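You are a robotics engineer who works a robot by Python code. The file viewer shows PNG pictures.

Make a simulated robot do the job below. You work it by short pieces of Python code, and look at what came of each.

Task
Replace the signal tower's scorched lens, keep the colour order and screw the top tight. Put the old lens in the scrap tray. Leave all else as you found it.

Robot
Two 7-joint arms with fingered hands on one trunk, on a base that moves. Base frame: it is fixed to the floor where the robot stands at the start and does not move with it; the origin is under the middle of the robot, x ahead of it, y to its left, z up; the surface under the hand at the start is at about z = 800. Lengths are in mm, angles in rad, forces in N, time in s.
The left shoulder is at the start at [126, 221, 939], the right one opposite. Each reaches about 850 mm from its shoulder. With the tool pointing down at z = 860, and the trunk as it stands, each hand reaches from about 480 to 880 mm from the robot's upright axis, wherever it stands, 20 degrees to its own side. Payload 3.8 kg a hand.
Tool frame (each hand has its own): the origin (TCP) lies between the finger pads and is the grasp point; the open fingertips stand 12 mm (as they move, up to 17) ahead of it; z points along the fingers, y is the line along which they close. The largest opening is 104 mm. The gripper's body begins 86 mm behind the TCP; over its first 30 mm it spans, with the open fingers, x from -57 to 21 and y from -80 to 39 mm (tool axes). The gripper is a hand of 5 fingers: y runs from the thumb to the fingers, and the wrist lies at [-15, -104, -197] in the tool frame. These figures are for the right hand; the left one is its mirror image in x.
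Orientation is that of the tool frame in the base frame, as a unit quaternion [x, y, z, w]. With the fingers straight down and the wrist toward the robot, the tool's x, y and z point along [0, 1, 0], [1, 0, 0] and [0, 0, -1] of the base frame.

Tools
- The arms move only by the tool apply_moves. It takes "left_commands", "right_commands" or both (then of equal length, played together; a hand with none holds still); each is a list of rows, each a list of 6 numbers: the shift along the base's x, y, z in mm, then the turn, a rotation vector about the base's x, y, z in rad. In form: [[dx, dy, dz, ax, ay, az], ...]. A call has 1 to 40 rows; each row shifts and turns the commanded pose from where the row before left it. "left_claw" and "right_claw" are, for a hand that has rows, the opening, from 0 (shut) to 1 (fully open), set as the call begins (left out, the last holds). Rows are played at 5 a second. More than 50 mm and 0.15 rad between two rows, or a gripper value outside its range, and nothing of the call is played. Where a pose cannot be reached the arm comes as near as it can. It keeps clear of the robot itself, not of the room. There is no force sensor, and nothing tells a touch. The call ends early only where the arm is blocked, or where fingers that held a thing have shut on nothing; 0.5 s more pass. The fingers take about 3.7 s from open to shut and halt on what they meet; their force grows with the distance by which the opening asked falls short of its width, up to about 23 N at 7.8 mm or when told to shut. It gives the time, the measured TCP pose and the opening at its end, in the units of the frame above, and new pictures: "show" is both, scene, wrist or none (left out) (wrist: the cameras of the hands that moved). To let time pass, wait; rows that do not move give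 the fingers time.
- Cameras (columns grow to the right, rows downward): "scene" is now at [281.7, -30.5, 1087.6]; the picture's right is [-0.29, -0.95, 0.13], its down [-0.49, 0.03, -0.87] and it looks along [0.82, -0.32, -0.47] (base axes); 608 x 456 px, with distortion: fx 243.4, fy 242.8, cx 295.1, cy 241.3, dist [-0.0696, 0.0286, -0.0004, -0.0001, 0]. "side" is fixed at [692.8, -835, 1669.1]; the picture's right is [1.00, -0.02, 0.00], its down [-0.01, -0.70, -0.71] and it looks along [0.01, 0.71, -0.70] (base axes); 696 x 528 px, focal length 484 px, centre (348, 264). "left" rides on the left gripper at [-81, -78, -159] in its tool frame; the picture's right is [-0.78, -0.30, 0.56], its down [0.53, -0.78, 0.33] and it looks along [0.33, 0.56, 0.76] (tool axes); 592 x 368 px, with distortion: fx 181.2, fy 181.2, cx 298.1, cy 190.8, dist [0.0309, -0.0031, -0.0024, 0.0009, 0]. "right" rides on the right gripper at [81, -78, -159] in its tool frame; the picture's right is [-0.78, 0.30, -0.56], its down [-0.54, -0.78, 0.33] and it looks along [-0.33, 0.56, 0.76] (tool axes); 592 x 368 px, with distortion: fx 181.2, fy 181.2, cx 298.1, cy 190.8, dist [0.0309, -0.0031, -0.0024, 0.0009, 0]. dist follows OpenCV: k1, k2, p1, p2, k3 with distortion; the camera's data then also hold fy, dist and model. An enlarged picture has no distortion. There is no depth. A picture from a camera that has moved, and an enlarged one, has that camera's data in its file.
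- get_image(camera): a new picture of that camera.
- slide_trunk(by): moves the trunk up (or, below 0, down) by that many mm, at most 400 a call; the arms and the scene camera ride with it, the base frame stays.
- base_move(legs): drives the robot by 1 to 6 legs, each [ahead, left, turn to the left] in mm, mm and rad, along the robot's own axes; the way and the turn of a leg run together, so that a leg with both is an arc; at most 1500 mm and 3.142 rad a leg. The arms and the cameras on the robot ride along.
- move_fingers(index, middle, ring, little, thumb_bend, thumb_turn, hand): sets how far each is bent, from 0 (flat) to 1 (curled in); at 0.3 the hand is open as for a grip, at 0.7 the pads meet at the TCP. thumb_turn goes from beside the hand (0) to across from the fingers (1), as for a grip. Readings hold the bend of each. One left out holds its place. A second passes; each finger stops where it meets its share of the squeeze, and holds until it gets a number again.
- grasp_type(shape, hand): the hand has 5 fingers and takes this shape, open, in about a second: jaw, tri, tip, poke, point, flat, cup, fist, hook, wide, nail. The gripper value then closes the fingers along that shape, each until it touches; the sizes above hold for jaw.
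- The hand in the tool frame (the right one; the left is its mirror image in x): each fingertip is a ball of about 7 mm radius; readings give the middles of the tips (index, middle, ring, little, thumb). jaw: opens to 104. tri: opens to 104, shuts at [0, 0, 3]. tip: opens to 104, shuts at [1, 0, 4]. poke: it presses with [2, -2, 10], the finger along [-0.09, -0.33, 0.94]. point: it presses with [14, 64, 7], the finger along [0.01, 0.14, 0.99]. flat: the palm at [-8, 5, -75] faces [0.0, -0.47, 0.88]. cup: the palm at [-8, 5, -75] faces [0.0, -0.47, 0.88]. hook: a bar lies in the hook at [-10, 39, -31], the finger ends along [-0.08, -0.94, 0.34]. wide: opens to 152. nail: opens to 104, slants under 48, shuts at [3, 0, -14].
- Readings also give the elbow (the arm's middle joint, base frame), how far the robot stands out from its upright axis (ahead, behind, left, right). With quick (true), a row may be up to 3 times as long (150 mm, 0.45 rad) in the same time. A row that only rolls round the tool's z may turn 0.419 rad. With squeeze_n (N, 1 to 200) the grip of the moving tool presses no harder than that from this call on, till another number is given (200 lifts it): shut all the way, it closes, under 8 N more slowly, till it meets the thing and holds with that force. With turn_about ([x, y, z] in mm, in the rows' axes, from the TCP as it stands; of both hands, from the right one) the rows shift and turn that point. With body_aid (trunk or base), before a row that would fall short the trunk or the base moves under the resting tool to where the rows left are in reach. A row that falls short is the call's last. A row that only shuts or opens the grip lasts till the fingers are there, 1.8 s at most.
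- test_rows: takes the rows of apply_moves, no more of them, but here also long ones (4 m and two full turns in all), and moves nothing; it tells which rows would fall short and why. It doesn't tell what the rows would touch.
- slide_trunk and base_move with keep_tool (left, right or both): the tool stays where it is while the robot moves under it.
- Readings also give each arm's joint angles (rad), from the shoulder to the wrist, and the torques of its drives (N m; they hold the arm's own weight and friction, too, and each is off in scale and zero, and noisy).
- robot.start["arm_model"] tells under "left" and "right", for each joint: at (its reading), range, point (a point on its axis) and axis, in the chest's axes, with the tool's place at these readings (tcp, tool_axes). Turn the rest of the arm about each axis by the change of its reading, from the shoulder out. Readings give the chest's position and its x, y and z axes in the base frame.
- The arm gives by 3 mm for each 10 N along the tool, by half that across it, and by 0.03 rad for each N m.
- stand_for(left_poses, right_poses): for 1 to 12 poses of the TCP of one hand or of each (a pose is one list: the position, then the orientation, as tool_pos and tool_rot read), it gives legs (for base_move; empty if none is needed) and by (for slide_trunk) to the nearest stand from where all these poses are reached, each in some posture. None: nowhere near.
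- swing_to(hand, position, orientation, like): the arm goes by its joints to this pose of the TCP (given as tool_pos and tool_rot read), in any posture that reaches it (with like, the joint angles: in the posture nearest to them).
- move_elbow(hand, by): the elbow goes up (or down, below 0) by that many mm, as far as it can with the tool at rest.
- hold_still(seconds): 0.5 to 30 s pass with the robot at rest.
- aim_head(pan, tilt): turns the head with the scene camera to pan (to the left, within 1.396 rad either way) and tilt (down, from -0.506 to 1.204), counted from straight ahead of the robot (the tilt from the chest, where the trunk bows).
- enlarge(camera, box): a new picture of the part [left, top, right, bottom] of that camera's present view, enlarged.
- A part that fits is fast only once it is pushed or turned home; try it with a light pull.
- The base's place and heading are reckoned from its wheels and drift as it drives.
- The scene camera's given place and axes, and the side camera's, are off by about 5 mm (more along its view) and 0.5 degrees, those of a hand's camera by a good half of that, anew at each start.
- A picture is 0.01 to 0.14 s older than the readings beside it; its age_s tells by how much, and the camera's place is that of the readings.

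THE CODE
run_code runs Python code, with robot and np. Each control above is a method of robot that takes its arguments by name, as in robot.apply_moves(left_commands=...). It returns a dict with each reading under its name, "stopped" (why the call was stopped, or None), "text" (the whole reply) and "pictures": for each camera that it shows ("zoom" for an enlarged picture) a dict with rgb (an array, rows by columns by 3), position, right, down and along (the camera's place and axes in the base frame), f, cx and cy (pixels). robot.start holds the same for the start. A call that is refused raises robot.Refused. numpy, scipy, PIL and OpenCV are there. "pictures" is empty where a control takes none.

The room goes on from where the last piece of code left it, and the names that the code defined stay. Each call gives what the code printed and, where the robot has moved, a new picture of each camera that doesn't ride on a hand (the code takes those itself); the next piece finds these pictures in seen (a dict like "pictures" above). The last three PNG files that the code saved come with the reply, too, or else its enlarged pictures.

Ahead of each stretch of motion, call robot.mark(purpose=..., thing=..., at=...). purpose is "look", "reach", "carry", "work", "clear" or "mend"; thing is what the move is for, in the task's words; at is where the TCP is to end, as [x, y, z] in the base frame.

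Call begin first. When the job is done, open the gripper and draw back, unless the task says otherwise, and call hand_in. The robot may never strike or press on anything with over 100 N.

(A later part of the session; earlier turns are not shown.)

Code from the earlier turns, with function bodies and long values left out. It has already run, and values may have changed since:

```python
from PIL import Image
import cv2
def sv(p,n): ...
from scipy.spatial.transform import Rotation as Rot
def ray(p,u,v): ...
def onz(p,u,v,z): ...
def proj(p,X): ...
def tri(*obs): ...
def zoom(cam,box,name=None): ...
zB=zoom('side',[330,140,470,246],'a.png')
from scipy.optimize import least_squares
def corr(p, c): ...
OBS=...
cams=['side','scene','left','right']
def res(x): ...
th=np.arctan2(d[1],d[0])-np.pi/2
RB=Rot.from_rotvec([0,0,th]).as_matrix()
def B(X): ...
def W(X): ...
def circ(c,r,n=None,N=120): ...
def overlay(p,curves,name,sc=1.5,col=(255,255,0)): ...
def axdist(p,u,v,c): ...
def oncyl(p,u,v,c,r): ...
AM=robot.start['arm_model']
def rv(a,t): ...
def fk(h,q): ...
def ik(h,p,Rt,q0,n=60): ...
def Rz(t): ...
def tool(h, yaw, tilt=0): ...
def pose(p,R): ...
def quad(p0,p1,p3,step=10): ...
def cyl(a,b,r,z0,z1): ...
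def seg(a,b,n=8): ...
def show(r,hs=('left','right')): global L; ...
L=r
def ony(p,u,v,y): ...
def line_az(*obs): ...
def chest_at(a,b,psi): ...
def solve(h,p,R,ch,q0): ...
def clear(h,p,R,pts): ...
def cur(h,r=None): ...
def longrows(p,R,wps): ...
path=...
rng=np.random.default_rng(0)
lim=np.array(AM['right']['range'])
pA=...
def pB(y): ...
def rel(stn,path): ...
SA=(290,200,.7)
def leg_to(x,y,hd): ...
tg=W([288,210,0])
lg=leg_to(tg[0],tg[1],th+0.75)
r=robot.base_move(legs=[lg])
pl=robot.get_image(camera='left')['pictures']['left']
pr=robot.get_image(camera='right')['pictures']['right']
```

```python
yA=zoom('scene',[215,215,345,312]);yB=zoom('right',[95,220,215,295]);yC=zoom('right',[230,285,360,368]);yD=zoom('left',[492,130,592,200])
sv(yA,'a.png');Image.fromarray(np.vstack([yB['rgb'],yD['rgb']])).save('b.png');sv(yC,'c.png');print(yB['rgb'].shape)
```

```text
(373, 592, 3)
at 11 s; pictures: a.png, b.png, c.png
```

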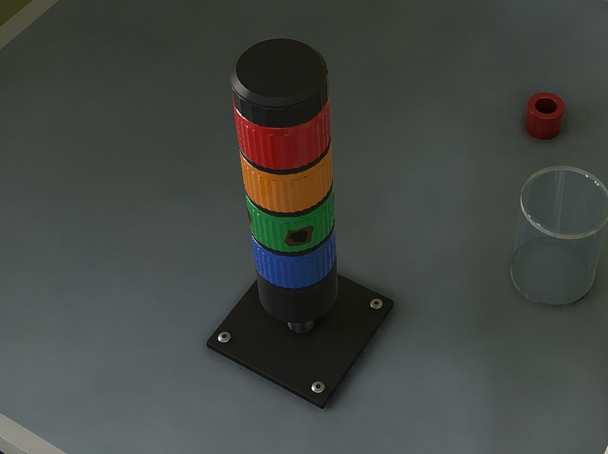

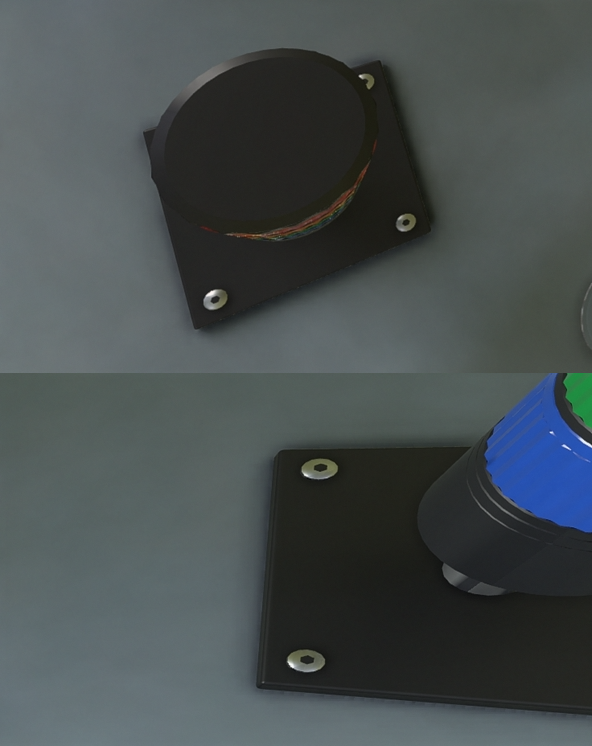

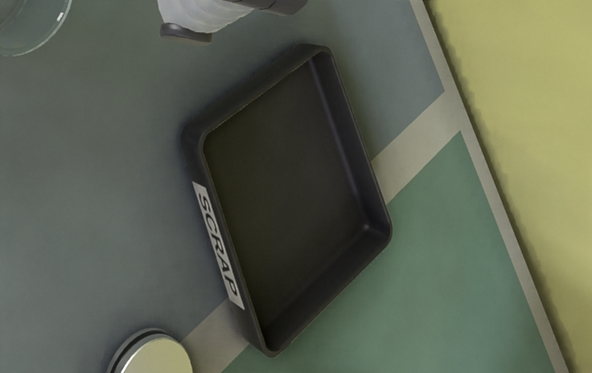

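```python
O2={n:[(c,p,u,v,0) for c,p,u,v in o] for n,o in OBS.items()}
O2['FL']+=[('scene',yA,224,337,1),('left',yD,307,660-373,1)]
O2['FR']+=[('scene',yA,318,386.5,1),('right',yB,215,299.5,1)]
O2['BR']+=[('scene',yA,376.5,303,1),('right',yB,405.5,222.5,1)]
O2['BL']=[('side',zB,385,400.5,0),('left',yD,320.5,467.5-373,1),('right',yB,365,81,1)]
O2['top']+=[('scene',yA,280,68,1),('right',yB,267,134,1)]
O2['red']+=[('scene',yA,545.5,105,1)]
def drift(p,d):
    q=dict(p);R=Rz(d[2]);c=np.array([833,187,0.])
    for k in('right','down','along'): q[k]=R@p[k]
    q['position']=R@(p['position']-c)+c+[d[0],d[1],0];return q
def bundle(O,ns):
    names=list(O);X0=np.array([tri(*[o[1:4] for o in O[n]])[0] for n in names])
    def res(x):
        C=x[:24].reshape(4,6);D=np.vstack([np.zeros(3),x[24:24+3*ns].reshape(-1,3)]);X=x[24+3*ns:].reshape(-1,3);r=[]
        for i,n in enumerate(names):
            for c,p,u,v,k in O[n]:
                r+=list((proj(drift(corr(p,C[cams.index(c)]),D[k]),X[i])[0]-[u,v])/np.hypot(.7,p['f']*0.0015))
        for i,s in enumerate([1,1,.55,.55]): r+=list(C[i,:3]/(0.006*s))+list(C[i,3:]/(np.array([3.5,3.5,6])*s))
        return np.r_[r,(D[1:]/[15,15,.03]).ravel()]
    s=least_squares(res,np.r_[np.zeros(24+3*ns),X0.ravel()],x_scale='jac',loss='soft_l1')
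    print(np.round(s.fun,1))
    return dict(zip(cams,s.x[:24].reshape(4,6))),s.x[24:24+3*ns].reshape(-1,3),dict(zip(names,s.x[24+3*ns:].reshape(-1,3)))
CAL,DR,PW=bundle(O2,1);print(CAL,DR)
def odo(X,d): c=np.array([833,187,0.]);return Rz(-d[2])@(X-c-[d[0],d[1],0])+c
for n in PW: print(n,PW[n],odo(PW[n],DR[0]),B(odo(PW[n],DR[0])))
T=odo((PW['FL']+PW['FR']+PW['BL']+PW['BR'])/4,DR[0]);print('axis',T,B(T))
yCc=corr(yC,CAL['right'])
for u,v in [(198,135),(330,43),(394,238),(268,364)]: print('tray',B(onz(yCc,u,v,830)))
```

```text
[ 0.8 -0.1 -0.2 -0.4  0.7 -0.9 -0.6  0.7  0.3 -0.2 -0.2  0.2 -0.2 -0.2 -0.5 -0.  -0.  -0.5 -0.2  0.7  0.3  0.1  0.1 -0.2 -0.3 -0.3  0.1 -0.3  0.3
 -0.  -0.2  0.4  0.1  0.1  0.  -0.5  0.1  0.3 -0.4  0.2 -0.8 -0.   0.8 -0.2 -1.   0.4  0.2  0.6  0.8 -0.2  0.3  0.1  0.  -0.   1.2  0.1 -0.5 -0.4
  0.6 -0.1  0.2  0.7 -0.4 -2.2 -0.5 -0.5 -0.6  0.8 -0.3  0.6 -0.5 -0.  -0.2  0.4  0.8 -0.2  0.2  0.1  0.1  0.   0.1  0.2  0.  -0.3 -0.3  0.1 -0.9
  0.3  0.4  0.4  0.5 -0.2  1.4  0.4 -1.   0.5 -0.  -0.2  0.8 -0.5  0.6  0.6 -0.1  0.4 -0.   0.3  0.4  0.5 -0.4 -0.1 -0. ]
{'side': array([-0.002,  0.001, -0.006,  1.048,  1.481,  2.293]), 'scene': array([ 0.003, -0.001,  0.009,  1.507, -3.57 ,  3.062]), 'left': array([-0.   , -0.001,  0.003, -0.984,  1.239,  1.879]), 'right': array([-0.   ,  0.001, -0.   ,  0.589,  0.722,  1.765])} [[-6.557 -1.097 -0.001]]
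FL [815.276 234.079 808.406] [821.789 235.166 808.406] [661.644 541.173 808.406]
FR [786.756 168.216 808.546] [793.329 169.278 808.546] [661.581 469.401 808.546]
BR [852.35  139.94  808.889] [858.948 141.06  808.889] [733.009 469.454 808.889]
top [ 833.613  187.09  1036.513] [ 840.169  188.193 1036.513] [ 697.111  505.308 1036.513]
spare [ 461.035 -469.644  838.632] [ 468.182 -468.875  838.632] [ 615.51  -245.328  838.632]
bTL [ 773.186  -24.658 1064.481] [ 779.933  -23.609 1064.481] [ 725.608  286.959 1064.481]
bBL [639.374  38.668 805.28 ] [646.064  39.597 805.28 ] [577.655 292.03  805.28 ]
bBR [ 463.815 -340.553  805.798] [ 470.845 -339.782  805.798] [ 566.87  -125.719  805.798]
red [1032.499   34.631  825.068] [1039.192   35.913  825.068] [940.149 444.217 825.068]
BL [881.316 205.381 808.699] [887.856 206.527 808.699] [733.65  541.016 808.699]
axis [840.481 188.008 808.635] [697.471 505.261 808.635]
tray [899.913 247.121 830.   ]
tray [1006.39   241.503  830.   ]
tray [999.426 116.054 830.   ]
tray [893.855 119.342 830.   ]
at 11 s; pictures: none, as the robot has not moved
```

```python
from scipy.spatial.transform import Slerp
from scipy.ndimage import uniform_filter1d
def curB(h):
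    p,R=cur(h);return B(p),RB.T@R
def plen(h,wps,v,w):
    p,R=curB(h);P=[p]+[np.array(x[0],float) for x in wps];Q=[R]+[x[1] for x in wps]
    s=np.r_[0,np.cumsum([max(np.linalg.norm(P[i+1]-P[i])/v,Rot.from_matrix(Q[i+1]@Q[i].T).magnitude()/w,1e-3) for i in range(len(wps))])]
    return np.array(P),Q,s
def mkrows(h,wps,n,v,w,ease=True,rnd=0):
    P,Q,s=plen(h,wps,v,w)
    sp=np.ones(n)
    if ease and n>=5: sp[[0,-1]]=.35;sp[[1,-2]]=.75
    u=np.r_[0,np.cumsum(sp)]/sp.sum()*s[-1];u=np.clip(u,0,s[-1])
    def at(x): return np.array([np.interp(x,s,P[:,k]) for k in range(3)]).T
    pp=np.array([at(x+np.linspace(-1,1,21)*min(rnd,x,s[-1]-x)).mean(0) for x in u])
    rr=Slerp(s,Rot.from_matrix(np.array(Q)))(u)
    return [[float(x) for x in np.r_[W(pp[i+1]-pp[i]),W((rr[i+1]*rr[i].inv()).as_rotvec())]] for i in range(n)]
def go(left=None,right=None,v=36,w=.12,test=False,rnd=.8,nmin=1,**kw):
    hs={h:x for h,x in(('left',left),('right',right)) if x}
    m=max(plen(h,x,v,w)[2][-1] for h,x in hs.items());n=int(np.ceil(m));n=max(n+2 if n>=3 else n,nmin)
    a={h+'_commands':mkrows(h,x,n,v,w,rnd=rnd) for h,x in hs.items()}
    t=robot.test_rows(**a)['text']
    if test or not t.startswith('every row'): print(n,t);return None
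    r=robot.apply_moves(**a,**kw);show(r,list(hs));return r
def yt(h):
    p,R=curB(h);y=np.arctan2(R[1,1],R[0,1]);return p.round(1),round(y,3),Rot.from_matrix(tool(h,y).T@R).as_rotvec().round(3)
def hz(cam,X,half,name=None,cal=True):
    # zoom of a camera about a bench point
    p=robot.get_image(camera=cam)['pictures'][cam];H,Wd=p['rgb'].shape[:2]
    u,v=proj(corr(p,CAL[cam]),W(X))[0];hh=half*H/Wd
    u=np.clip(u,half,Wd-half);v=np.clip(v,hh,H-hh)
    z=zoom(cam,[u-half,v-hh,u+half,v+hh],name)
    return corr(z,CAL[cam]) if cal else z
TB=np.array([697.3,505.3,0])
robot.mark(purpose='reach',thing="signal tower's top",at=list(W(TB+[0,0,1036])))
r=robot.grasp_type(shape='tri',hand='left');show(r,['left'])
Y0=-1.3
r=go(left=[(TB+[0,0,1105],tool('left',Y0+.15)),(TB+[0,0,1068],tool('left',Y0))],right=[([830,240,1130],tool('right',.2,.45))],left_claw=.72)
z=hz('left',TB+[0,0,1030],70,'a.png')
```

```text
t 11.4 stopped None
left pos [732.8, 529.4, 1141.4] B [ 463.5  776.2 1141.4] rot [0.58, 0.815, -0.001, 0.0] w 102.2 
  q [1.738, 1.272, -1.625, 1.916, 1.229, -1.131, 0.728] elbowB [  54.  657. 1313.] 
  tq [11.55, -1.03, 8.5, -0.42, -0.44, 0.64, -0.01] bend [0.31, 0.3, 0.93, 0.92, 0.3, 0.97] 
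  tips [[-9.4, 58.4, 3.3], [8.5, 58.8, 3.5], [25.0, -6.9, -53.2], [36.5, -9.6, -54.8], [-0.3, -59.8, 1.6]]
chest [324.6, 67.7, 1300.1] base [345.2, 72.9, 0.329]
t 16.1 stopped None
left pos [839.0, 187.2, 1068.2] B [ 696.4  503.9 1068.2] rot [0.998, -0.066, 0.0, 0.002] w 73.7 
  q [1.459, 0.166, -1.442, 0.948, 2.026, -1.396, -1.318] elbowB [ 355.  589. 1266.] 
  tq [18.09, 0.15, 6.66, 1.46, 0.68, 0.32, 0.05] bend [0.41, 0.41, 0.95, 0.96, 0.42, 0.99] 
  tips [[-8.5, 43.7, 3.4], [9.1, 44.8, 3.4], [25.5, -6.7, -56.1], [37.0, -7.7, -62.1], [0.1, -46.2, 3.6]]
right pos [857.3, -109.5, 1130.5] B [ 830.6  238.7 1130.5] rot [0.757, 0.614, 0.173, -0.139] w 103.8 
  q [1.508, 1.784, -1.489, 2.313, -2.03, 0.923, -1.758] elbowB [ 622. -181. 1305.] 
  tq [5.42, 1.77, 7.8, 0.38, -0.5, -0.67, 0.02] bend [0.3, 0.3, 0.3, 0.3, 0.3, 0.97] 
  tips [[6.1, 58.1, 2.3], [-10.9, 59.3, 3.9], [-27.3, 59.1, -0.2], [-42.6, 56.4, -19.9], [0.1, -58.5, 2.4]]
chest [324.5, 67.4, 1300.1] base [345.2, 72.9, 0.329]
at 16 s; pictures: scene, side, a.png
```

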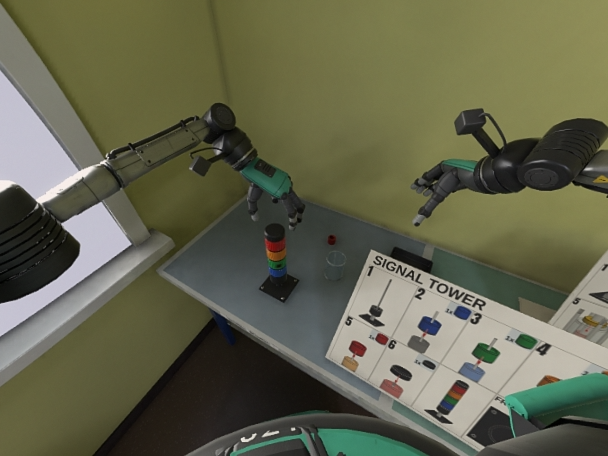

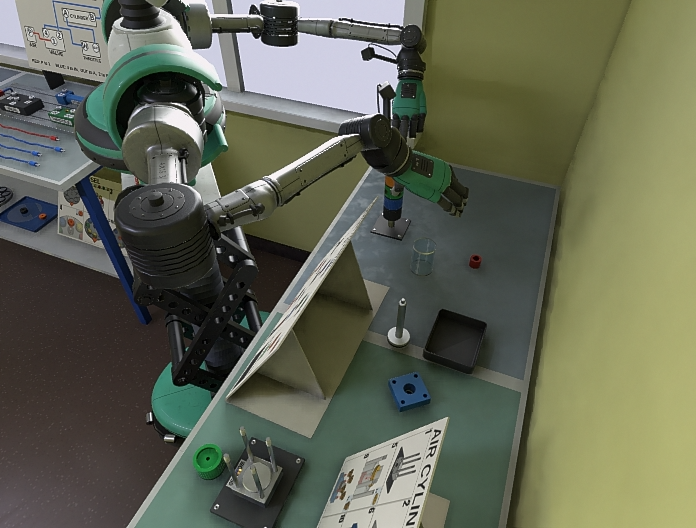

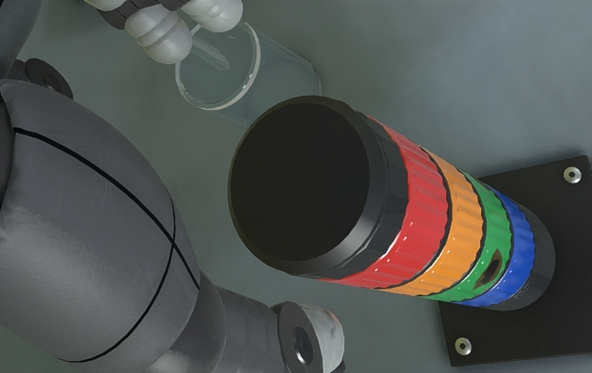

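```python
def tw(c=None):
    c=TB if c is None else c
    return [circ(W(c+[0,0,z]),r,N=60) for z,r in [(1036.5,22),(1018,25),(983,25),(947.5,25),(912,25),(877,25)]]
z=hz('left',TB+[0,0,1000],55);overlay(z,tw(),'a.png')
zr=hz('right',TB+[0,0,1010],55);overlay(zr,tw(),'b.png')
zs=hz('scene',TB+[0,0,1020],52);overlay(zs,tw()+[np.array(L['left_fingertips'])@cur('left')[1].T+cur('left')[0]],'c.png');
```

```text
at 16 s; pictures: a.png, b.png, c.png
```

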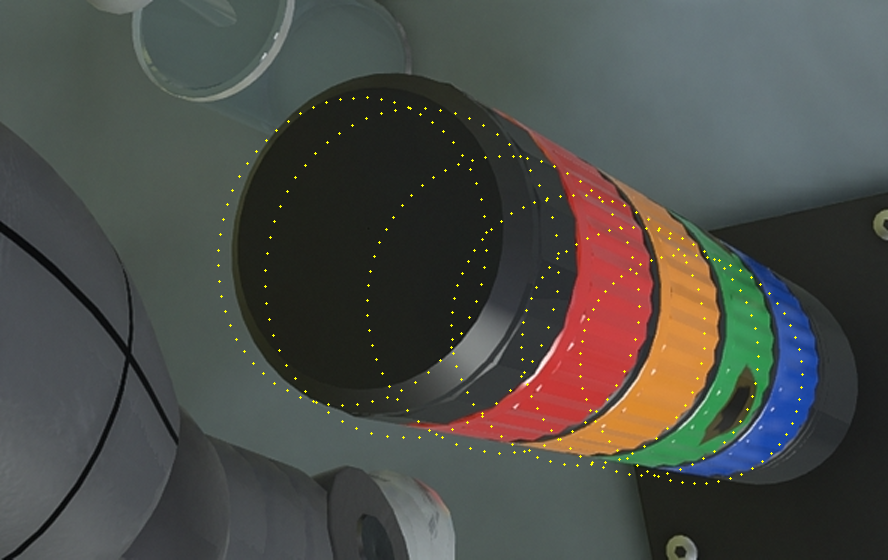

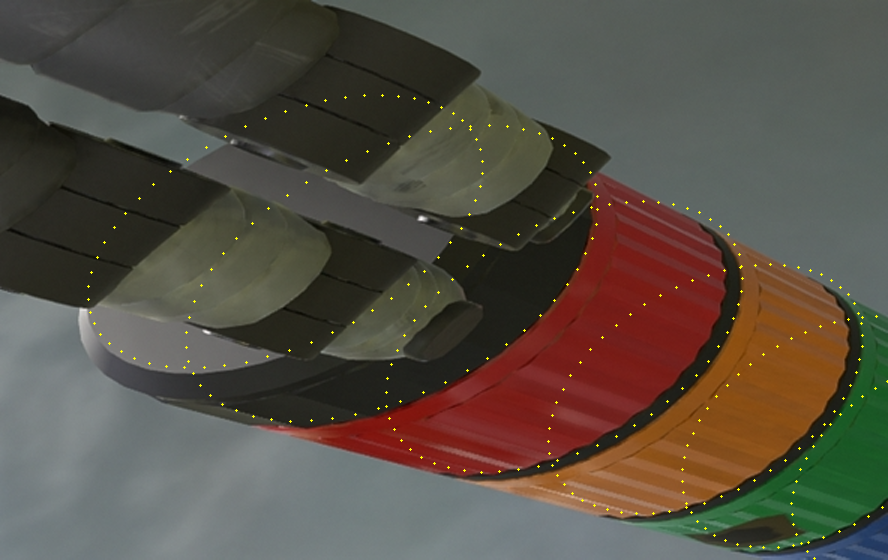

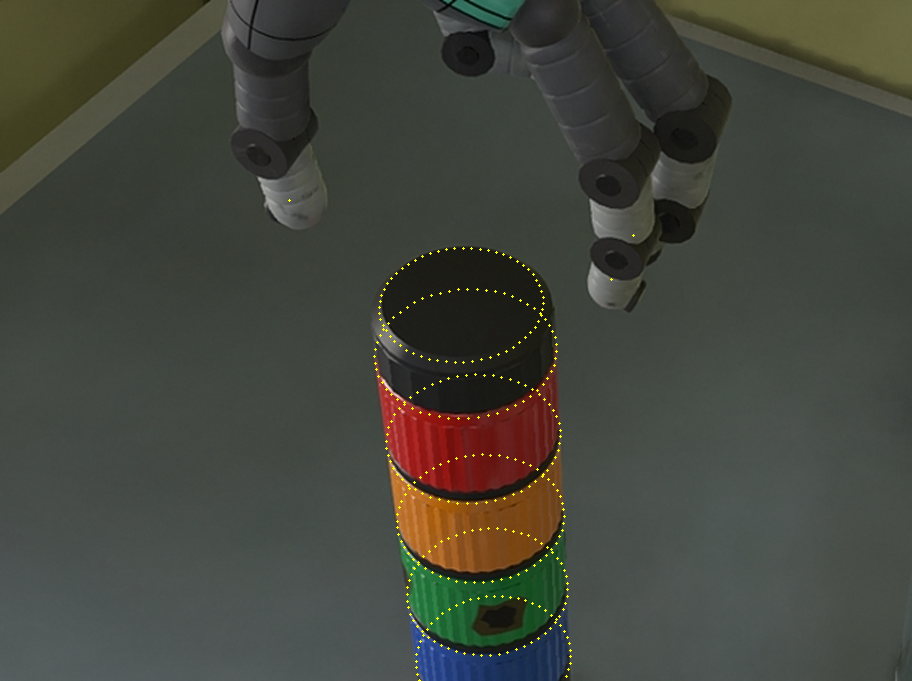

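```python
from scipy.ndimage import map_coordinates,gaussian_filter
def model_pts(p,c,n,spec):
    # c world point on the axis, n axis; spec: ('full'|'near',h,r) or ('sil',h0,h1,r); returns points and tangents
    n=n/np.linalg.norm(n);d=p['position']-c;dr=d-n*(d@n);D=np.linalg.norm(dr);e1=dr/D;e2=np.cross(n,e1);P=[];Tn=[]
    for s in spec:
        if s[0]=='sil':
            a=np.arccos(min(1,s[3]/D))
            for sg in (1,-1):
                for h in np.linspace(s[1],s[2],max(4,int(abs(s[2]-s[1])/3))): P.append(c+h*n+s[3]*(np.cos(a)*e1+sg*np.sin(a)*e2));Tn.append(n)
        else:
            ts={'full':np.linspace(-np.pi,np.pi,60,endpoint=False),'near':np.linspace(-1.1,1.1,24),'far':np.linspace(1.6,2*np.pi-1.6,30)}[s[0]]
            for t in ts: P.append(c+s[1]*n+s[2]*(np.cos(t)*e1+np.sin(t)*e2));Tn.append(-np.sin(t)*e1+np.cos(t)*e2)
    return np.array(P),np.array(Tn)
def fit(p,c,spec,n=(0,0,1),free=(0,1,2),rng=(14,8,5,3),name=None,chan=None,thr=1.2):
    im=p['rgb'].astype(float)
    im=np.sqrt(im)*16 if chan is None else chan(im)[...,None]
    im=gaussian_filter(im,(1,1,0));x=np.zeros(5);n=np.array(n,float);c=np.array(c,float);free=list(free)
    def mp(x): return model_pts(p,c+x[:3],n+np.r_[x[3:]/50,0],spec)
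    for R_ in rng:
        P,Tn=mp(x);uv=proj(p,P);t=proj(p,P+Tn*.1)-uv;t/=np.linalg.norm(t,axis=1)[:,None];nr=np.c_[-t[:,1],t[:,0]]
        s=np.arange(-R_,R_+.01,.25);Q=uv[:,None]+s[None,:,None]*nr[:,None]
        V=np.stack([map_coordinates(im[...,k],[Q[...,1],Q[...,0]],order=3,mode='nearest') for k in range(im.shape[2])],-1)
        G=np.linalg.norm(np.gradient(V,.25,axis=1),axis=2);j=G.argmax(1);ok=(G.max(1)>thr)&(j>0)&(j<len(s)-1)&(uv[:,0]>2)&(uv[:,1]>2)&(uv[:,0]<im.shape[1]-3)&(uv[:,1]<im.shape[0]-3);E=Q[np.arange(len(j)),j]
        def rs(y):
            xx=x.copy();xx[free]=y;return ((proj(p,mp(xx)[0])-E)*nr).sum(1)[ok]
        so=least_squares(rs,x[free],loss='cauchy',f_scale=max(.7,R_/5));x[free]=so.x
    if name: overlay(p,[mp(x)[0]],name)
    nn=n+np.r_[x[3:]/50,0]
    return c+x[:3],nn/np.linalg.norm(nn),(round(float(np.median(np.abs(so.fun))),2),int(ok.sum()),len(ok))
def intool(h,X): p,R=cur(h);return R.T@(X-p)
c0=onz(z,370/1.5,238/1.5,1036.5);print(B(c0))
CAPS=[('near',0,22),('far',-3,25),('near',-18,25),('sil',-22,-115,25)]
for fr in [(0,1),(0,1,2),(0,1,2,3,4)]:
    c,n,q=fit(z,c0,CAPS,free=fr,rng=(6,4,3),name='a.png');print('left',B(c),n,q,intool('left',c))
c,n,q=fit(zs,W(TB+[0,0,1036.5]),CAPS,free=(0,1),rng=(6,4,3));print('scene',B(c),q)
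print(robot.get_image(camera='left').keys())
z2=hz('left',B(cur('left')[0])+[0,0,-3],100);overlay(z2,[np.array(L['left_fingertips'])@cur('left')[1].T+cur('left')[0]],'b.png',col=(255,0,0));
```

```text
[ 693.012  505.112 1036.5  ]
left [ 693.799  504.134 1036.5  ] [0. 0. 1.] (0.91, 110, 140) [-2.487 -1.034 31.695]
left [ 694.759  503.757 1034.607] [0. 0. 1.] (0.7, 118, 140) [-1.666 -0.418 33.591]
left [ 695.278  503.433 1034.241] [ 0.015 -0.017  1.   ] (0.56, 127, 140) [-1.254  0.034 33.959]
scene [ 698.259  506.19  1036.5  ] (0.68, 133, 140)
dict_keys(['stopped', 'text', 'taken', 'pictures'])
at 16 s; pictures: a.png, b.png
```

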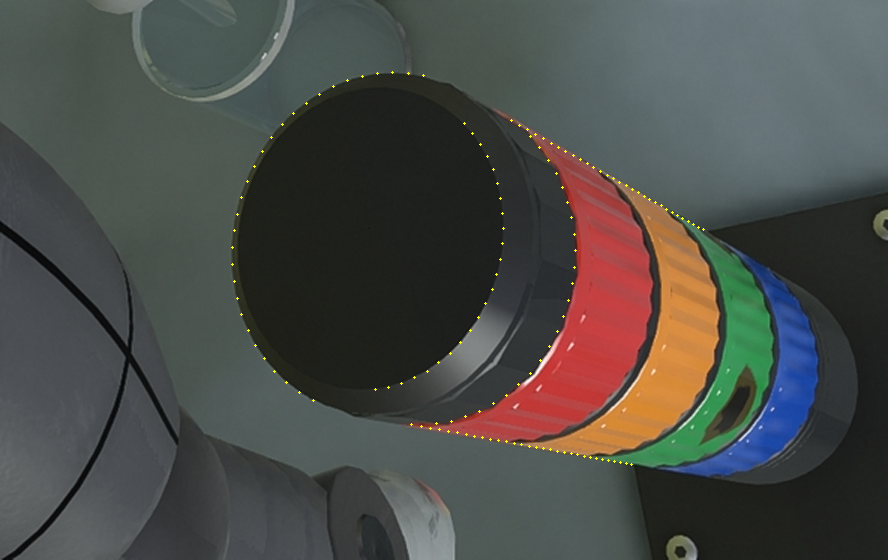

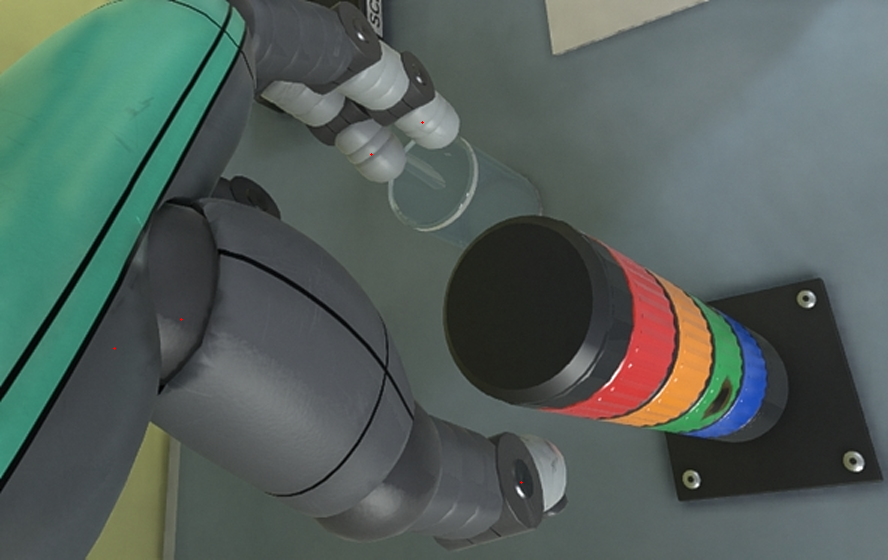

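```python
def mv(h,d,n=1,rot=(0,0,0),**kw):
    sp=np.ones(n)
    if n>=4: sp[[0,-1]]=.5
    sp/=sp.sum()
    r=robot.apply_moves(**{h+'_commands':[[float(x) for x in np.r_[W(d),W(rot)]*s] for s in sp]},**kw);show(r,[h]);return r
r=mv('left',[0,0,-38],3)
r=mv('left',[0,0,0],1,left_claw=0)
def tips(h): return np.array(L[h+'_fingertips'])@cur(h)[1].T+cur(h)[0]
z=hz('left',TB+[0,0,1020],75);overlay(z,[tips('left')],'a.png',col=(255,0,0))
zs=hz('scene',TB+[0,0,1020],52,'b.png');zr=hz('right',TB+[0,0,1010],55,'c.png')
c,n,q=fit(z,W([694.8,503.8,1034.6]),CAPS,free=(0,1,2));print('left',B(c),q,intool('left',c))
print(robot.test_rows(left_commands=[[0,0,0,0,0,.2]]*19)['text'])
```

```text
t 17.1 stopped None
left pos [839.6, 187.9, 1029.2] B [ 696.7  504.8 1029.2] rot [0.998, -0.066, -0.001, 0.001] w 73.7 
  q [1.419, 0.15, -1.491, 0.906, 2.039, -1.347, -1.375] elbowB [ 356.  587. 1253.] 
  tq [17.31, -0.69, 6.86, 1.15, 0.64, 0.28, -0.02] bend [0.41, 0.41, 0.95, 0.96, 0.42, 0.99] 
  tips [[-8.5, 43.7, 3.4], [9.1, 44.8, 3.4], [25.5, -6.7, -56.1], [37.0, -7.7, -62.1], [0.1, -46.2, 3.6]]
chest [324.6, 67.3, 1300.1] base [345.2, 72.9, 0.329]
t 19.2 stopped None
left pos [839.5, 189.1, 1028.6] B [ 696.1  505.9 1028.6] rot [0.998, -0.066, 0.0, 0.001] w 38.9 
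  q [1.419, 0.15, -1.491, 0.906, 2.039, -1.349, -1.377] elbowB [ 356.  587. 1253.] 
  tq [17.8, -1.55, 6.57, 1.18, 0.84, 0.22, -0.02] bend [0.53, 0.55, 0.99, 1.0, 0.55, 1.0] 
  tips [[-7.8, 29.4, 4.4], [8.8, 27.2, 3.5], [24.6, -7.2, -60.6], [36.2, -7.0, -66.6], [-0.1, -28.1, 2.9]]
chest [324.4, 67.5, 1300.2] base [345.2, 72.9, 0.329]
left [ 695.397  502.282 1032.94 ] (1.15, 117, 140) [-1.688  3.267 -4.334]
left hand would fall short: row 19 (row 19: joint 2, 6 at its end (1 is at the shoulder); short by 2.0 mm and 0.07 rad; the last pose is in reach with the trunk moved by -50.0 mm; with body_aid the robot looks for a place from which the rows are in reach)
left fingertips at the last pose, as now bent (base frame): [[833.0, 218.0, 1025.0], [819.0, 207.0, 1025.0], [822.0, 170.0, 1090.0], [813.0, 164.0, 1096.0], [854.0, 164.0, 1026.0]]
at 19 s; pictures: scene, side, a.png, b.png, c.png
```

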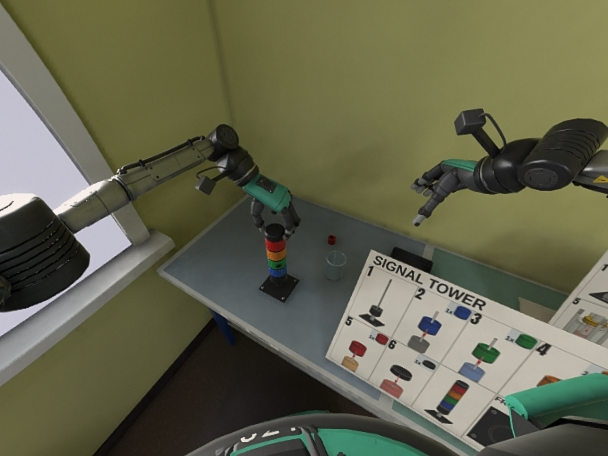

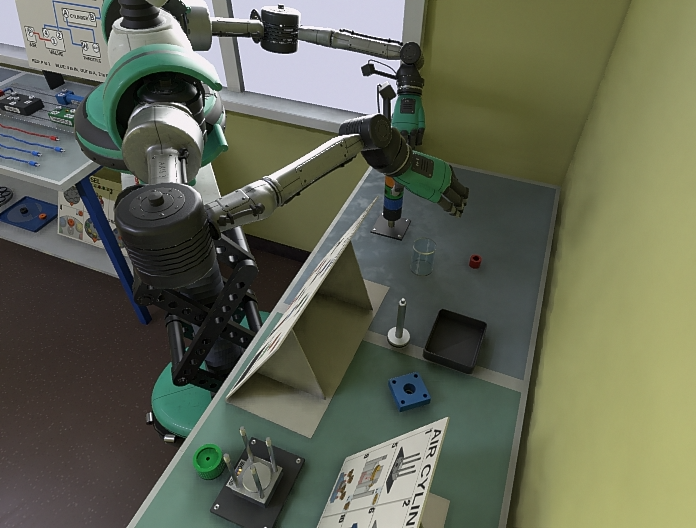

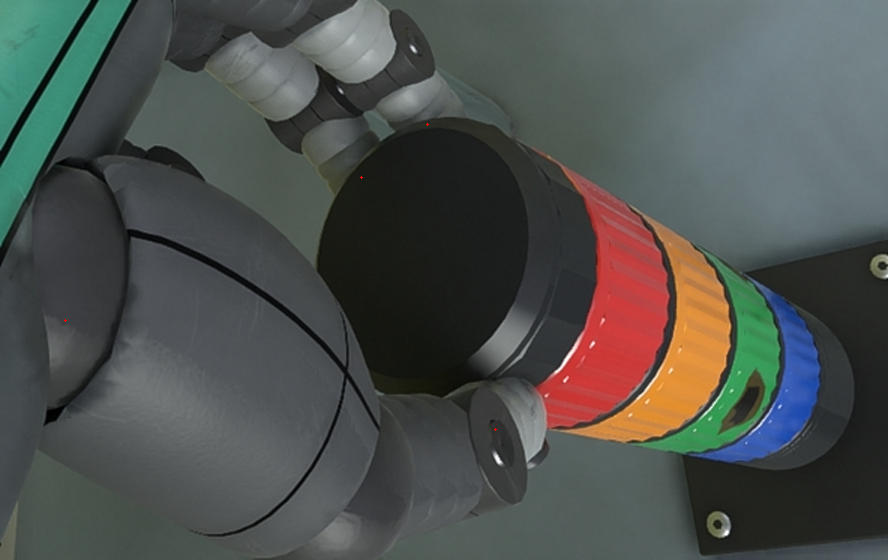

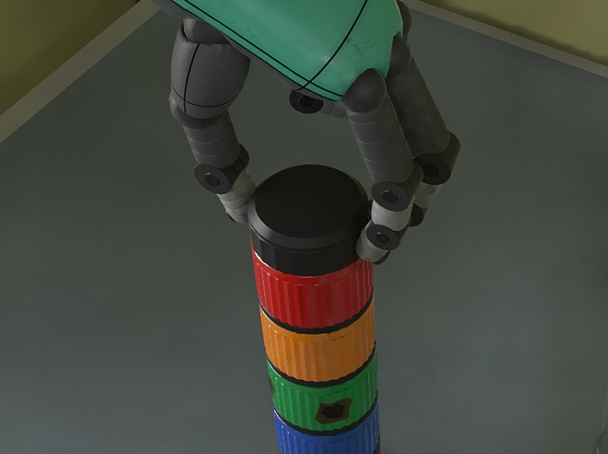

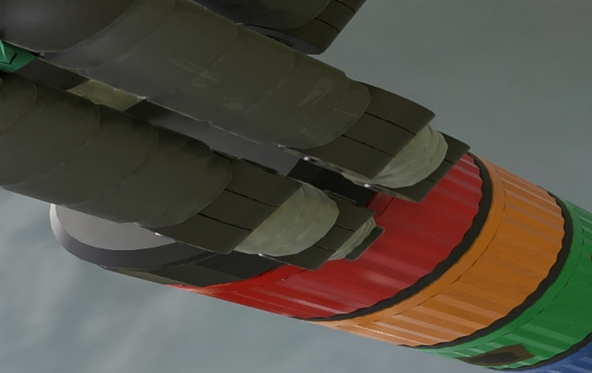

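```python
LB=[290,150,440,243]
def lz(name=None,box=None):
    return corr(zoom('left',box or LBOX,name),CAL['left'])
pl=robot.get_image(camera='left')['pictures']['left'];u,v=proj(pl,cur('left')[0]+[0,0,-5])[0];LBOX=[u-62,v-38,u+62,v+39];print(LBOX)
def bright(p,g=.5): return (255*(p['rgb']/255.)**g).astype(np.uint8)
h0=lz();s0=hz('scene',TB+[0,0,1020],50)
robot.mark(purpose='work',thing="unscrew the tower's top",at=list(cur('left')[0]))
r=mv('left',[0.5,-2,0.3],9,rot=[0,0,1.65])
h1=lz();s1=hz('scene',TB+[0,0,1020],50)
c,n,q=fit(h1,W([696,504,1034]),CAPS,free=(0,1,2));print('left',B(c),q,intool('left',c));print(yt('left'))
Image.fromarray(np.vstack([bright(h0),bright(h1)])).save('a.png');Image.fromarray(np.hstack([bright(s0),bright(s1)])).save('b.png')
```

```text
[np.float64(241.87614825113383), np.float64(187.25509826524222), np.float64(365.8761482511338), np.float64(264.2550982652422)]
t 21.4 stopped None
left pos [839.1, 188.4, 1028.9] B [ 696.   505.1 1028.9] rot [0.728, 0.686, 0.0, 0.002] w 37.0 
  q [1.625, 0.37, -1.813, 1.677, 0.974, -0.993, 1.159] elbowB [ 307.  629. 1302.] 
  tq [15.26, -3.56, 10.92, 1.33, -0.54, 2.29, 0.41] bend [0.55, 0.56, 1.0, 1.0, 0.58, 1.0] 
  tips [[-9.2, 25.7, 4.0], [9.4, 24.9, 4.8], [25.3, -4.0, -66.1], [36.8, -5.2, -70.9], [4.0, -29.5, 3.5]]
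chest [323.1, 68.9, 1299.6] base [345.2, 72.9, 0.329]
left [ 696.374  506.416 1032.895] (1.0, 101, 140) [ 1.139  0.775 -3.996]
(array([ 696. ,  505.1, 1028.9]), np.float64(0.347), array([-0.003, -0.003,  0.   ]))
at 21 s; pictures: scene, side, a.png, b.png
```

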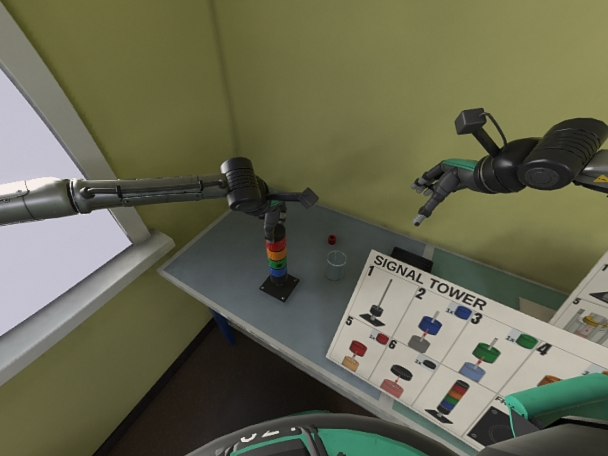

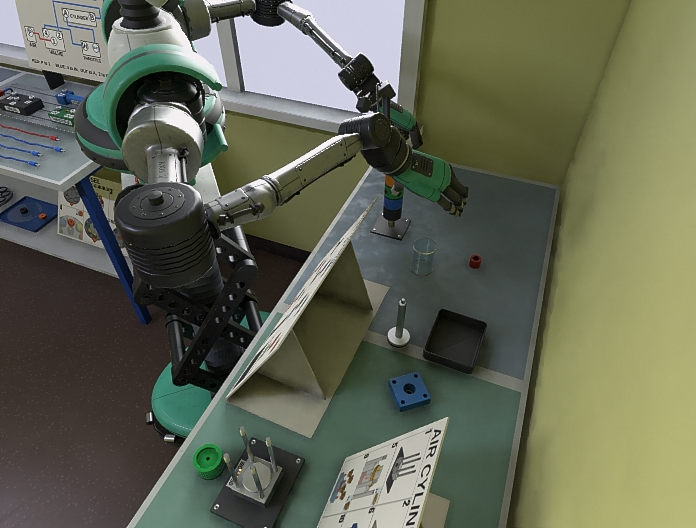

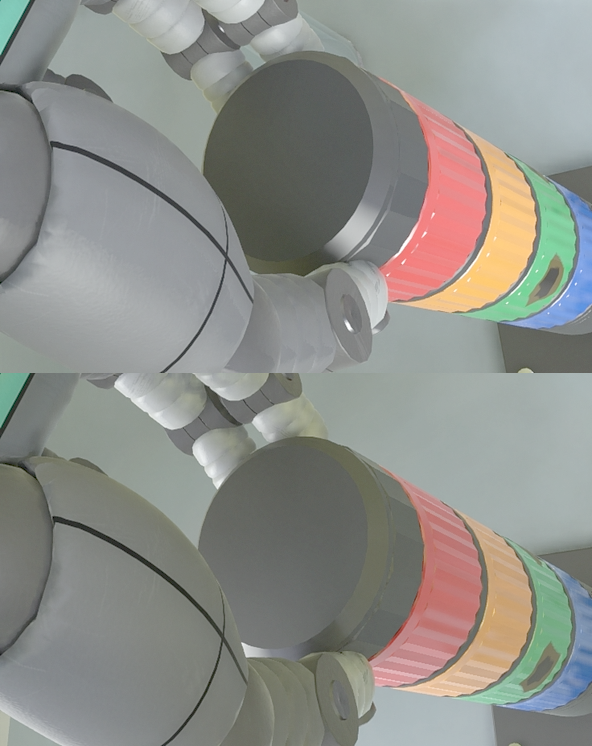

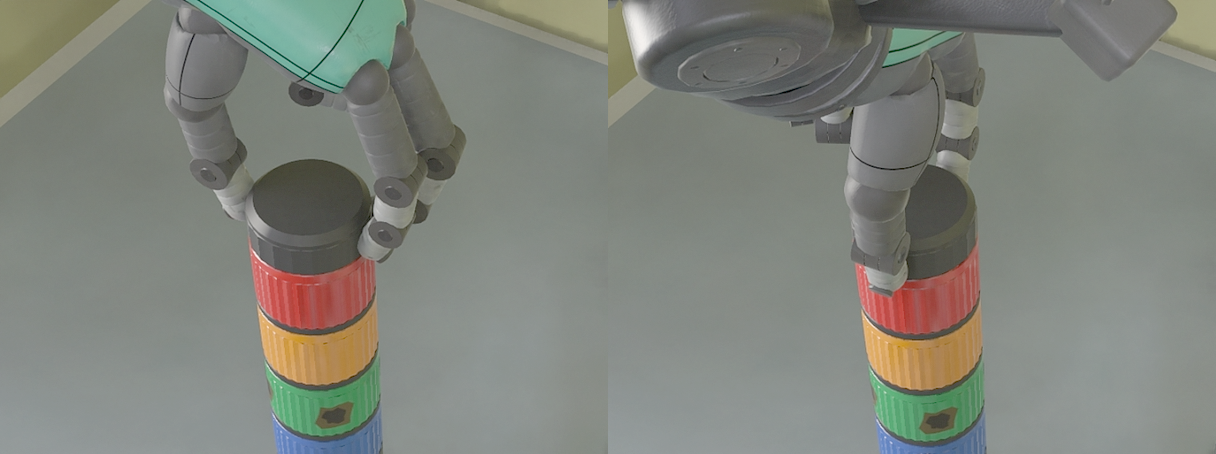

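```python
zr1=hz('right',TB+[0,0,1010],55)
def crop(p,b,s=3,g=.5): return cv2.resize(bright(p,g)[b[1]:b[3],b[0]:b[2]],None,fx=s,fy=s,interpolation=cv2.INTER_CUBIC)
Image.fromarray(np.vstack([crop(zr,[30,150,480,340],2.4),crop(zr1,[30,150,480,340],2.4)])).save('a.png')
Image.fromarray(np.hstack([crop(h0,[310,40,480,310]),crop(h1,[310,50,480,320])])).save('b.png')
Image.fromarray(np.hstack([crop(s0,[240,150,390,340],4),crop(s1,[238,156,388,346],4)])).save('c.png')
```

```text
at 21 s; pictures: a.png, b.png, c.png
```

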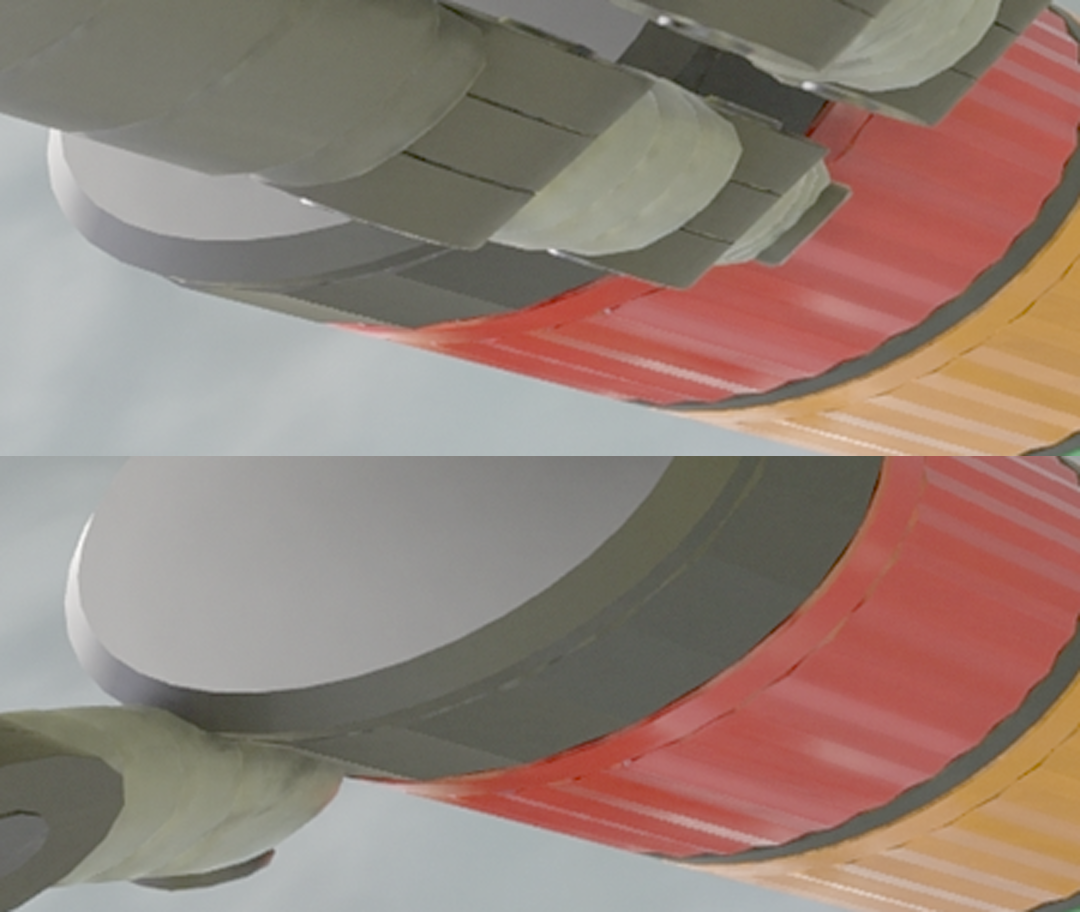

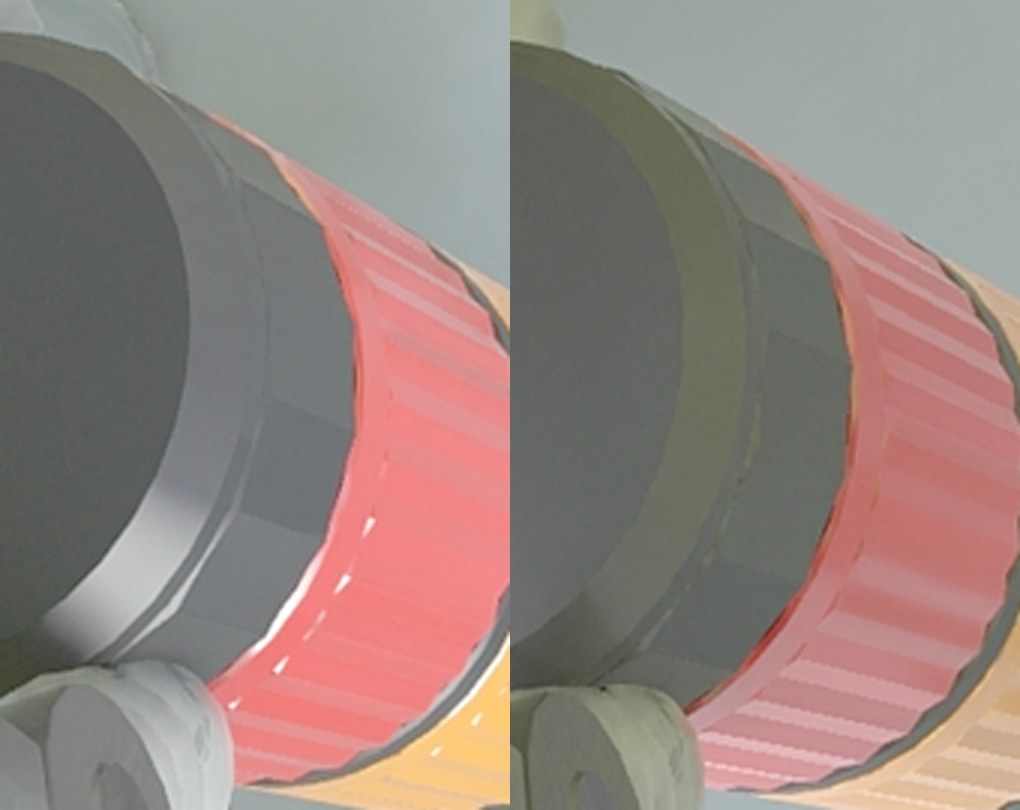

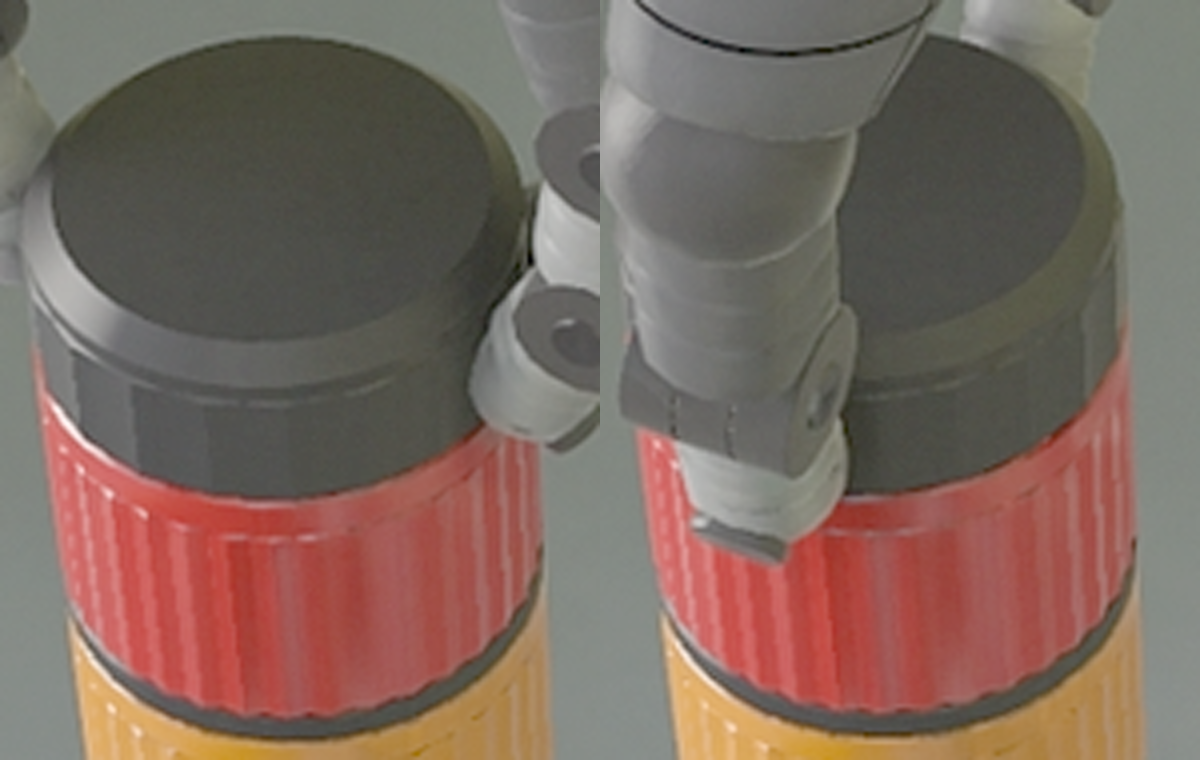

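```python
GD=[('left',0.4246,[2.632,0.941,-1.122,1.477,1.52,-2.011,0.524],[10.12,-4.55,4.81,-0.93,-0.37,0.73,0.0]),
('left',.021,[1.738,1.271,-1.627,1.913,1.229,-1.127,0.724],[11.85,-0.84,8.79,-0.19,-0.4,0.56,-0.04]),
('left',.021,[1.738,1.272,-1.625,1.916,1.229,-1.131,0.728],[11.55,-1.03,8.5,-0.42,-0.44,0.64,-0.01]),
('left',.021,[1.459,0.166,-1.442,0.948,2.026,-1.396,-1.318],[18.09,0.15,6.66,1.46,0.68,0.32,0.05]),
('left',.021,[1.419,0.15,-1.491,0.906,2.039,-1.347,-1.375],[17.31,-0.69,6.86,1.15,0.64,0.28,-0.02]),
('right',.4246,[2.728,0.421,-1.14,1.018,-1.756,2.007,-2.567],[12.04,-0.23,4.21,-0.35,-0.42,-0.81,0.08]),
('right',.021,[1.737,0.81,-1.47,1.7,-1.948,1.356,-2.229],[15.33,0.51,8.25,-0.06,-0.66,-0.56,0.1]),
('right',.021,[1.508,1.784,-1.489,2.313,-2.03,0.923,-1.758],[5.42,1.77,7.8,0.38,-0.5,-0.67,0.02])]
def greg(h,pitch,q):
    P,R,pts,axs=fk(h,q);up=np.array([-np.sin(pitch),0,np.cos(pitch)])*9.81/1000;cols=[]
    for X,k in [(pts[3],3),(pts[2],2),(pts[4],4),(pts[5],5)]:
        cols.append([np.cross(X-pts[i],up)@axs[i] if i<k else 0 for i in range(7)])
    for j in range(3):
        e=R[:,j]*100*(-1 if (j==0 and h=='left') else 1);cols.append([np.cross(e,up)@axs[i] for i in range(7)])
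    return np.array(cols).T
SG=np.array([.4,.4,.3,.25,.08,.08,.05])
def gfit():
    global GM
    A=np.vstack([greg(*d[:3])/SG[:,None] for d in GD]);b=np.concatenate([np.array(d[3])/SG for d in GD])
    GM=np.linalg.lstsq(np.vstack([A,.1*np.eye(7)]),np.r_[b,np.zeros(7)],rcond=None)[0];return ((A@GM-b).reshape(-1,7)*SG).round(2)
print(gfit(),GM)
def wrench(h,r=None,q=None,tq=None):
    r=r or L;q=q or r[h+'_joint angles'];tq=tq or r[h+'_joint torques'];P,R,pts,axs=fk(h,q);dt=np.array(tq)-greg(h,.021,q)@GM
    J=np.hstack([np.cross(axs,P-pts)@R/1000,axs@R])
    w=np.linalg.lstsq(np.vstack([J/SG[:,None],np.diag([.02]*3+[3,3,.5])]),np.r_[dt/SG,np.zeros(6)],rcond=None)[0]
    return w.round(2)
print('now',wrench('left'));print('at grip',wrench('left',q=[1.419,0.15,-1.491,0.906,2.039,-1.349,-1.377],tq=[17.8,-1.55,6.57,1.18,0.84,0.22,-0.02]))
RED=[('near',-21.8,25),('sil',-22,-115,25),('near',-53.5,25),('near',-89,25)]
def rise(p,name=None):
    c,n,q=fit(p,W(TB+[0,0,1036.5]),[('sil',-55,-150,25),('near',-53.5,25),('near',-89,25),('near',-124.3,25)],free=(0,1),rng=(8,4,2,2))
    c2,n,q2=fit(p,c,[('far',-1,23)],free=(2,),rng=(8,4,3),name=name);return B(c).round(2),round(c2[2]-c[2],2),q,q2
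print(rise(s0),rise(s1))
a=cv2.cvtColor(zr['rgb'],cv2.COLOR_RGB2GRAY).astype(np.float32);b=cv2.cvtColor(zr1['rgb'],cv2.COLOR_RGB2GRAY).astype(np.float32)
def shift(a,b,box,m=16):
    t=a[box[1]:box[3],box[0]:box[2]];s=b[box[1]-m:box[3]+m,box[0]-m:box[2]+m];t=cv2.resize(t,None,fx=4,fy=4,interpolation=cv2.INTER_CUBIC);s=cv2.resize(s,None,fx=4,fy=4,interpolation=cv2.INTER_CUBIC)
    R=cv2.matchTemplate(s,t,cv2.TM_CCOEFF_NORMED);_,v,_,l=cv2.minMaxLoc(R);return np.array(l)/4-m,round(v,3)
print('cap',shift(a,b,[42,215,130,275]),'redtop',shift(a,b,[190,285,270,305]),'red/or',shift(a,b,[290,280,450,335]),'or/gr',shift(a,b,[400,300,540,355]))
```

```text
[[ 0.03  0.17 -0.09  0.06  0.01 -0.03  0.01]
 [-0.15 -0.44 -0.16 -0.2  -0.07  0.05  0.05]
 [ 0.13 -0.25  0.13  0.03 -0.03 -0.04  0.02]
 [-0.49 -0.69  0.23 -0.38  0.09 -0.13 -0.04]
 [ 0.26 -0.03 -0.16 -0.08  0.13 -0.14  0.03]
 [ 0.19 -0.69 -0.15 -0.12  0.03  0.13 -0.07]
 [-0.1  -1.06  0.17 -0.52  0.05  0.06 -0.09]
 [ 0.28 -0.89  0.   -0.49  0.02 -0.03 -0.02]] [ 3.252 -5.136  1.266  1.532  0.016  0.814  1.032]
now [-7.82  3.83  0.81 -0.24 -0.1  -0.03]
at grip [ 1.05  0.94  0.09  0.09 -0.14  0.11]
(array([ 697.65,  505.75, 1036.5 ]), np.float64(0.05), (0.27, 126, 134), (0.49, 27, 30)) (array([ 697.45,  505.75, 1036.5 ]), np.float64(0.35), (0.49, 123, 134), (0.79, 26, 30))
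cap (array([ 7.5 , -1.75]), 0.568) redtop (array([ 7. , -1.5]), 0.988) red/or (array([ 6.5, -1.5]), 0.984) or/gr (array([ 5.25, -1.25]), 0.985)
at 21 s; pictures: none, as the robot has not moved
```

```python
rows=[[*W([-.75,1,0]),0,0,.1],[*W([-.75,1,0]),0,0,.17]]+[[0,0,.05,0,0,.2]]*6+[[0,0,0,0,0,.1]]
r=robot.apply_moves(left_commands=[[float(x) for x in w] for w in rows]);show(r,['left']);print(wrench('left'),yt('left'))
h2=lz();s2=hz('scene',TB+[0,0,1020],50);zr2=hz('right',TB+[0,0,1010],55)
c,n,q=fit(h2,W([696,505,1034]),CAPS,free=(0,1,2));print('left',B(c),q,intool('left',c))
print(rise(s2),rise(zr1),rise(zr2))
Image.fromarray(np.vstack([crop(zr1,[30,150,480,340],2.4),crop(zr2,[30,150,480,340],2.4)])).save('a.png')
Image.fromarray(np.hstack([crop(h1,[310,50,480,320]),crop(h2,[310,50,480,320])])).save('b.png');sv(s2,'c.png')
```

```text
t 23.5 stopped None
left pos [837.5, 190.4, 1028.2] B [ 693.8  506.3 1028.2] rot [0.028, 1.0, -0.001, 0.002] w 37.4 
  q [1.489, -0.157, -1.667, 1.021, 1.061, -1.904, 2.314] elbowB [ 410.  514. 1267.] 
  tq [17.83, -1.8, 7.25, -0.69, -2.04, 1.96, 0.49] bend [0.54, 0.55, 1.0, 1.0, 0.58, 1.0] 
  tips [[-7.4, 28.4, 4.3], [10.4, 26.8, 4.5], [25.3, -4.0, -66.1], [36.8, -5.2, -70.9], [0.6, -28.7, 2.8]]
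chest [323.2, 67.0, 1299.7] base [345.1, 72.8, 0.329]
[-12.81  -3.08   1.3   -0.06   0.01  -0.11] (array([ 693.8,  506.3, 1028.2]), np.float64(1.922), array([ 0.002, -0.004, -0.   ]))
left [ 696.625  506.672 1035.534] (0.65, 101, 140) [-2.83  -0.619 -7.321]
(array([ 697.43,  505.7 , 1036.5 ]), np.float64(0.56), (0.49, 125, 134), (0.89, 21, 30)) (array([ 696.22,  506.62, 1036.5 ]), np.float64(-0.71), (0.48, 95, 134), (1.48, 9, 30)) (array([ 695.72,  506.69, 1036.5 ]), np.float64(-1.06), (0.49, 94, 134), (1.01, 14, 30))
at 23 s; pictures: scene, side, a.png, b.png, c.png
```

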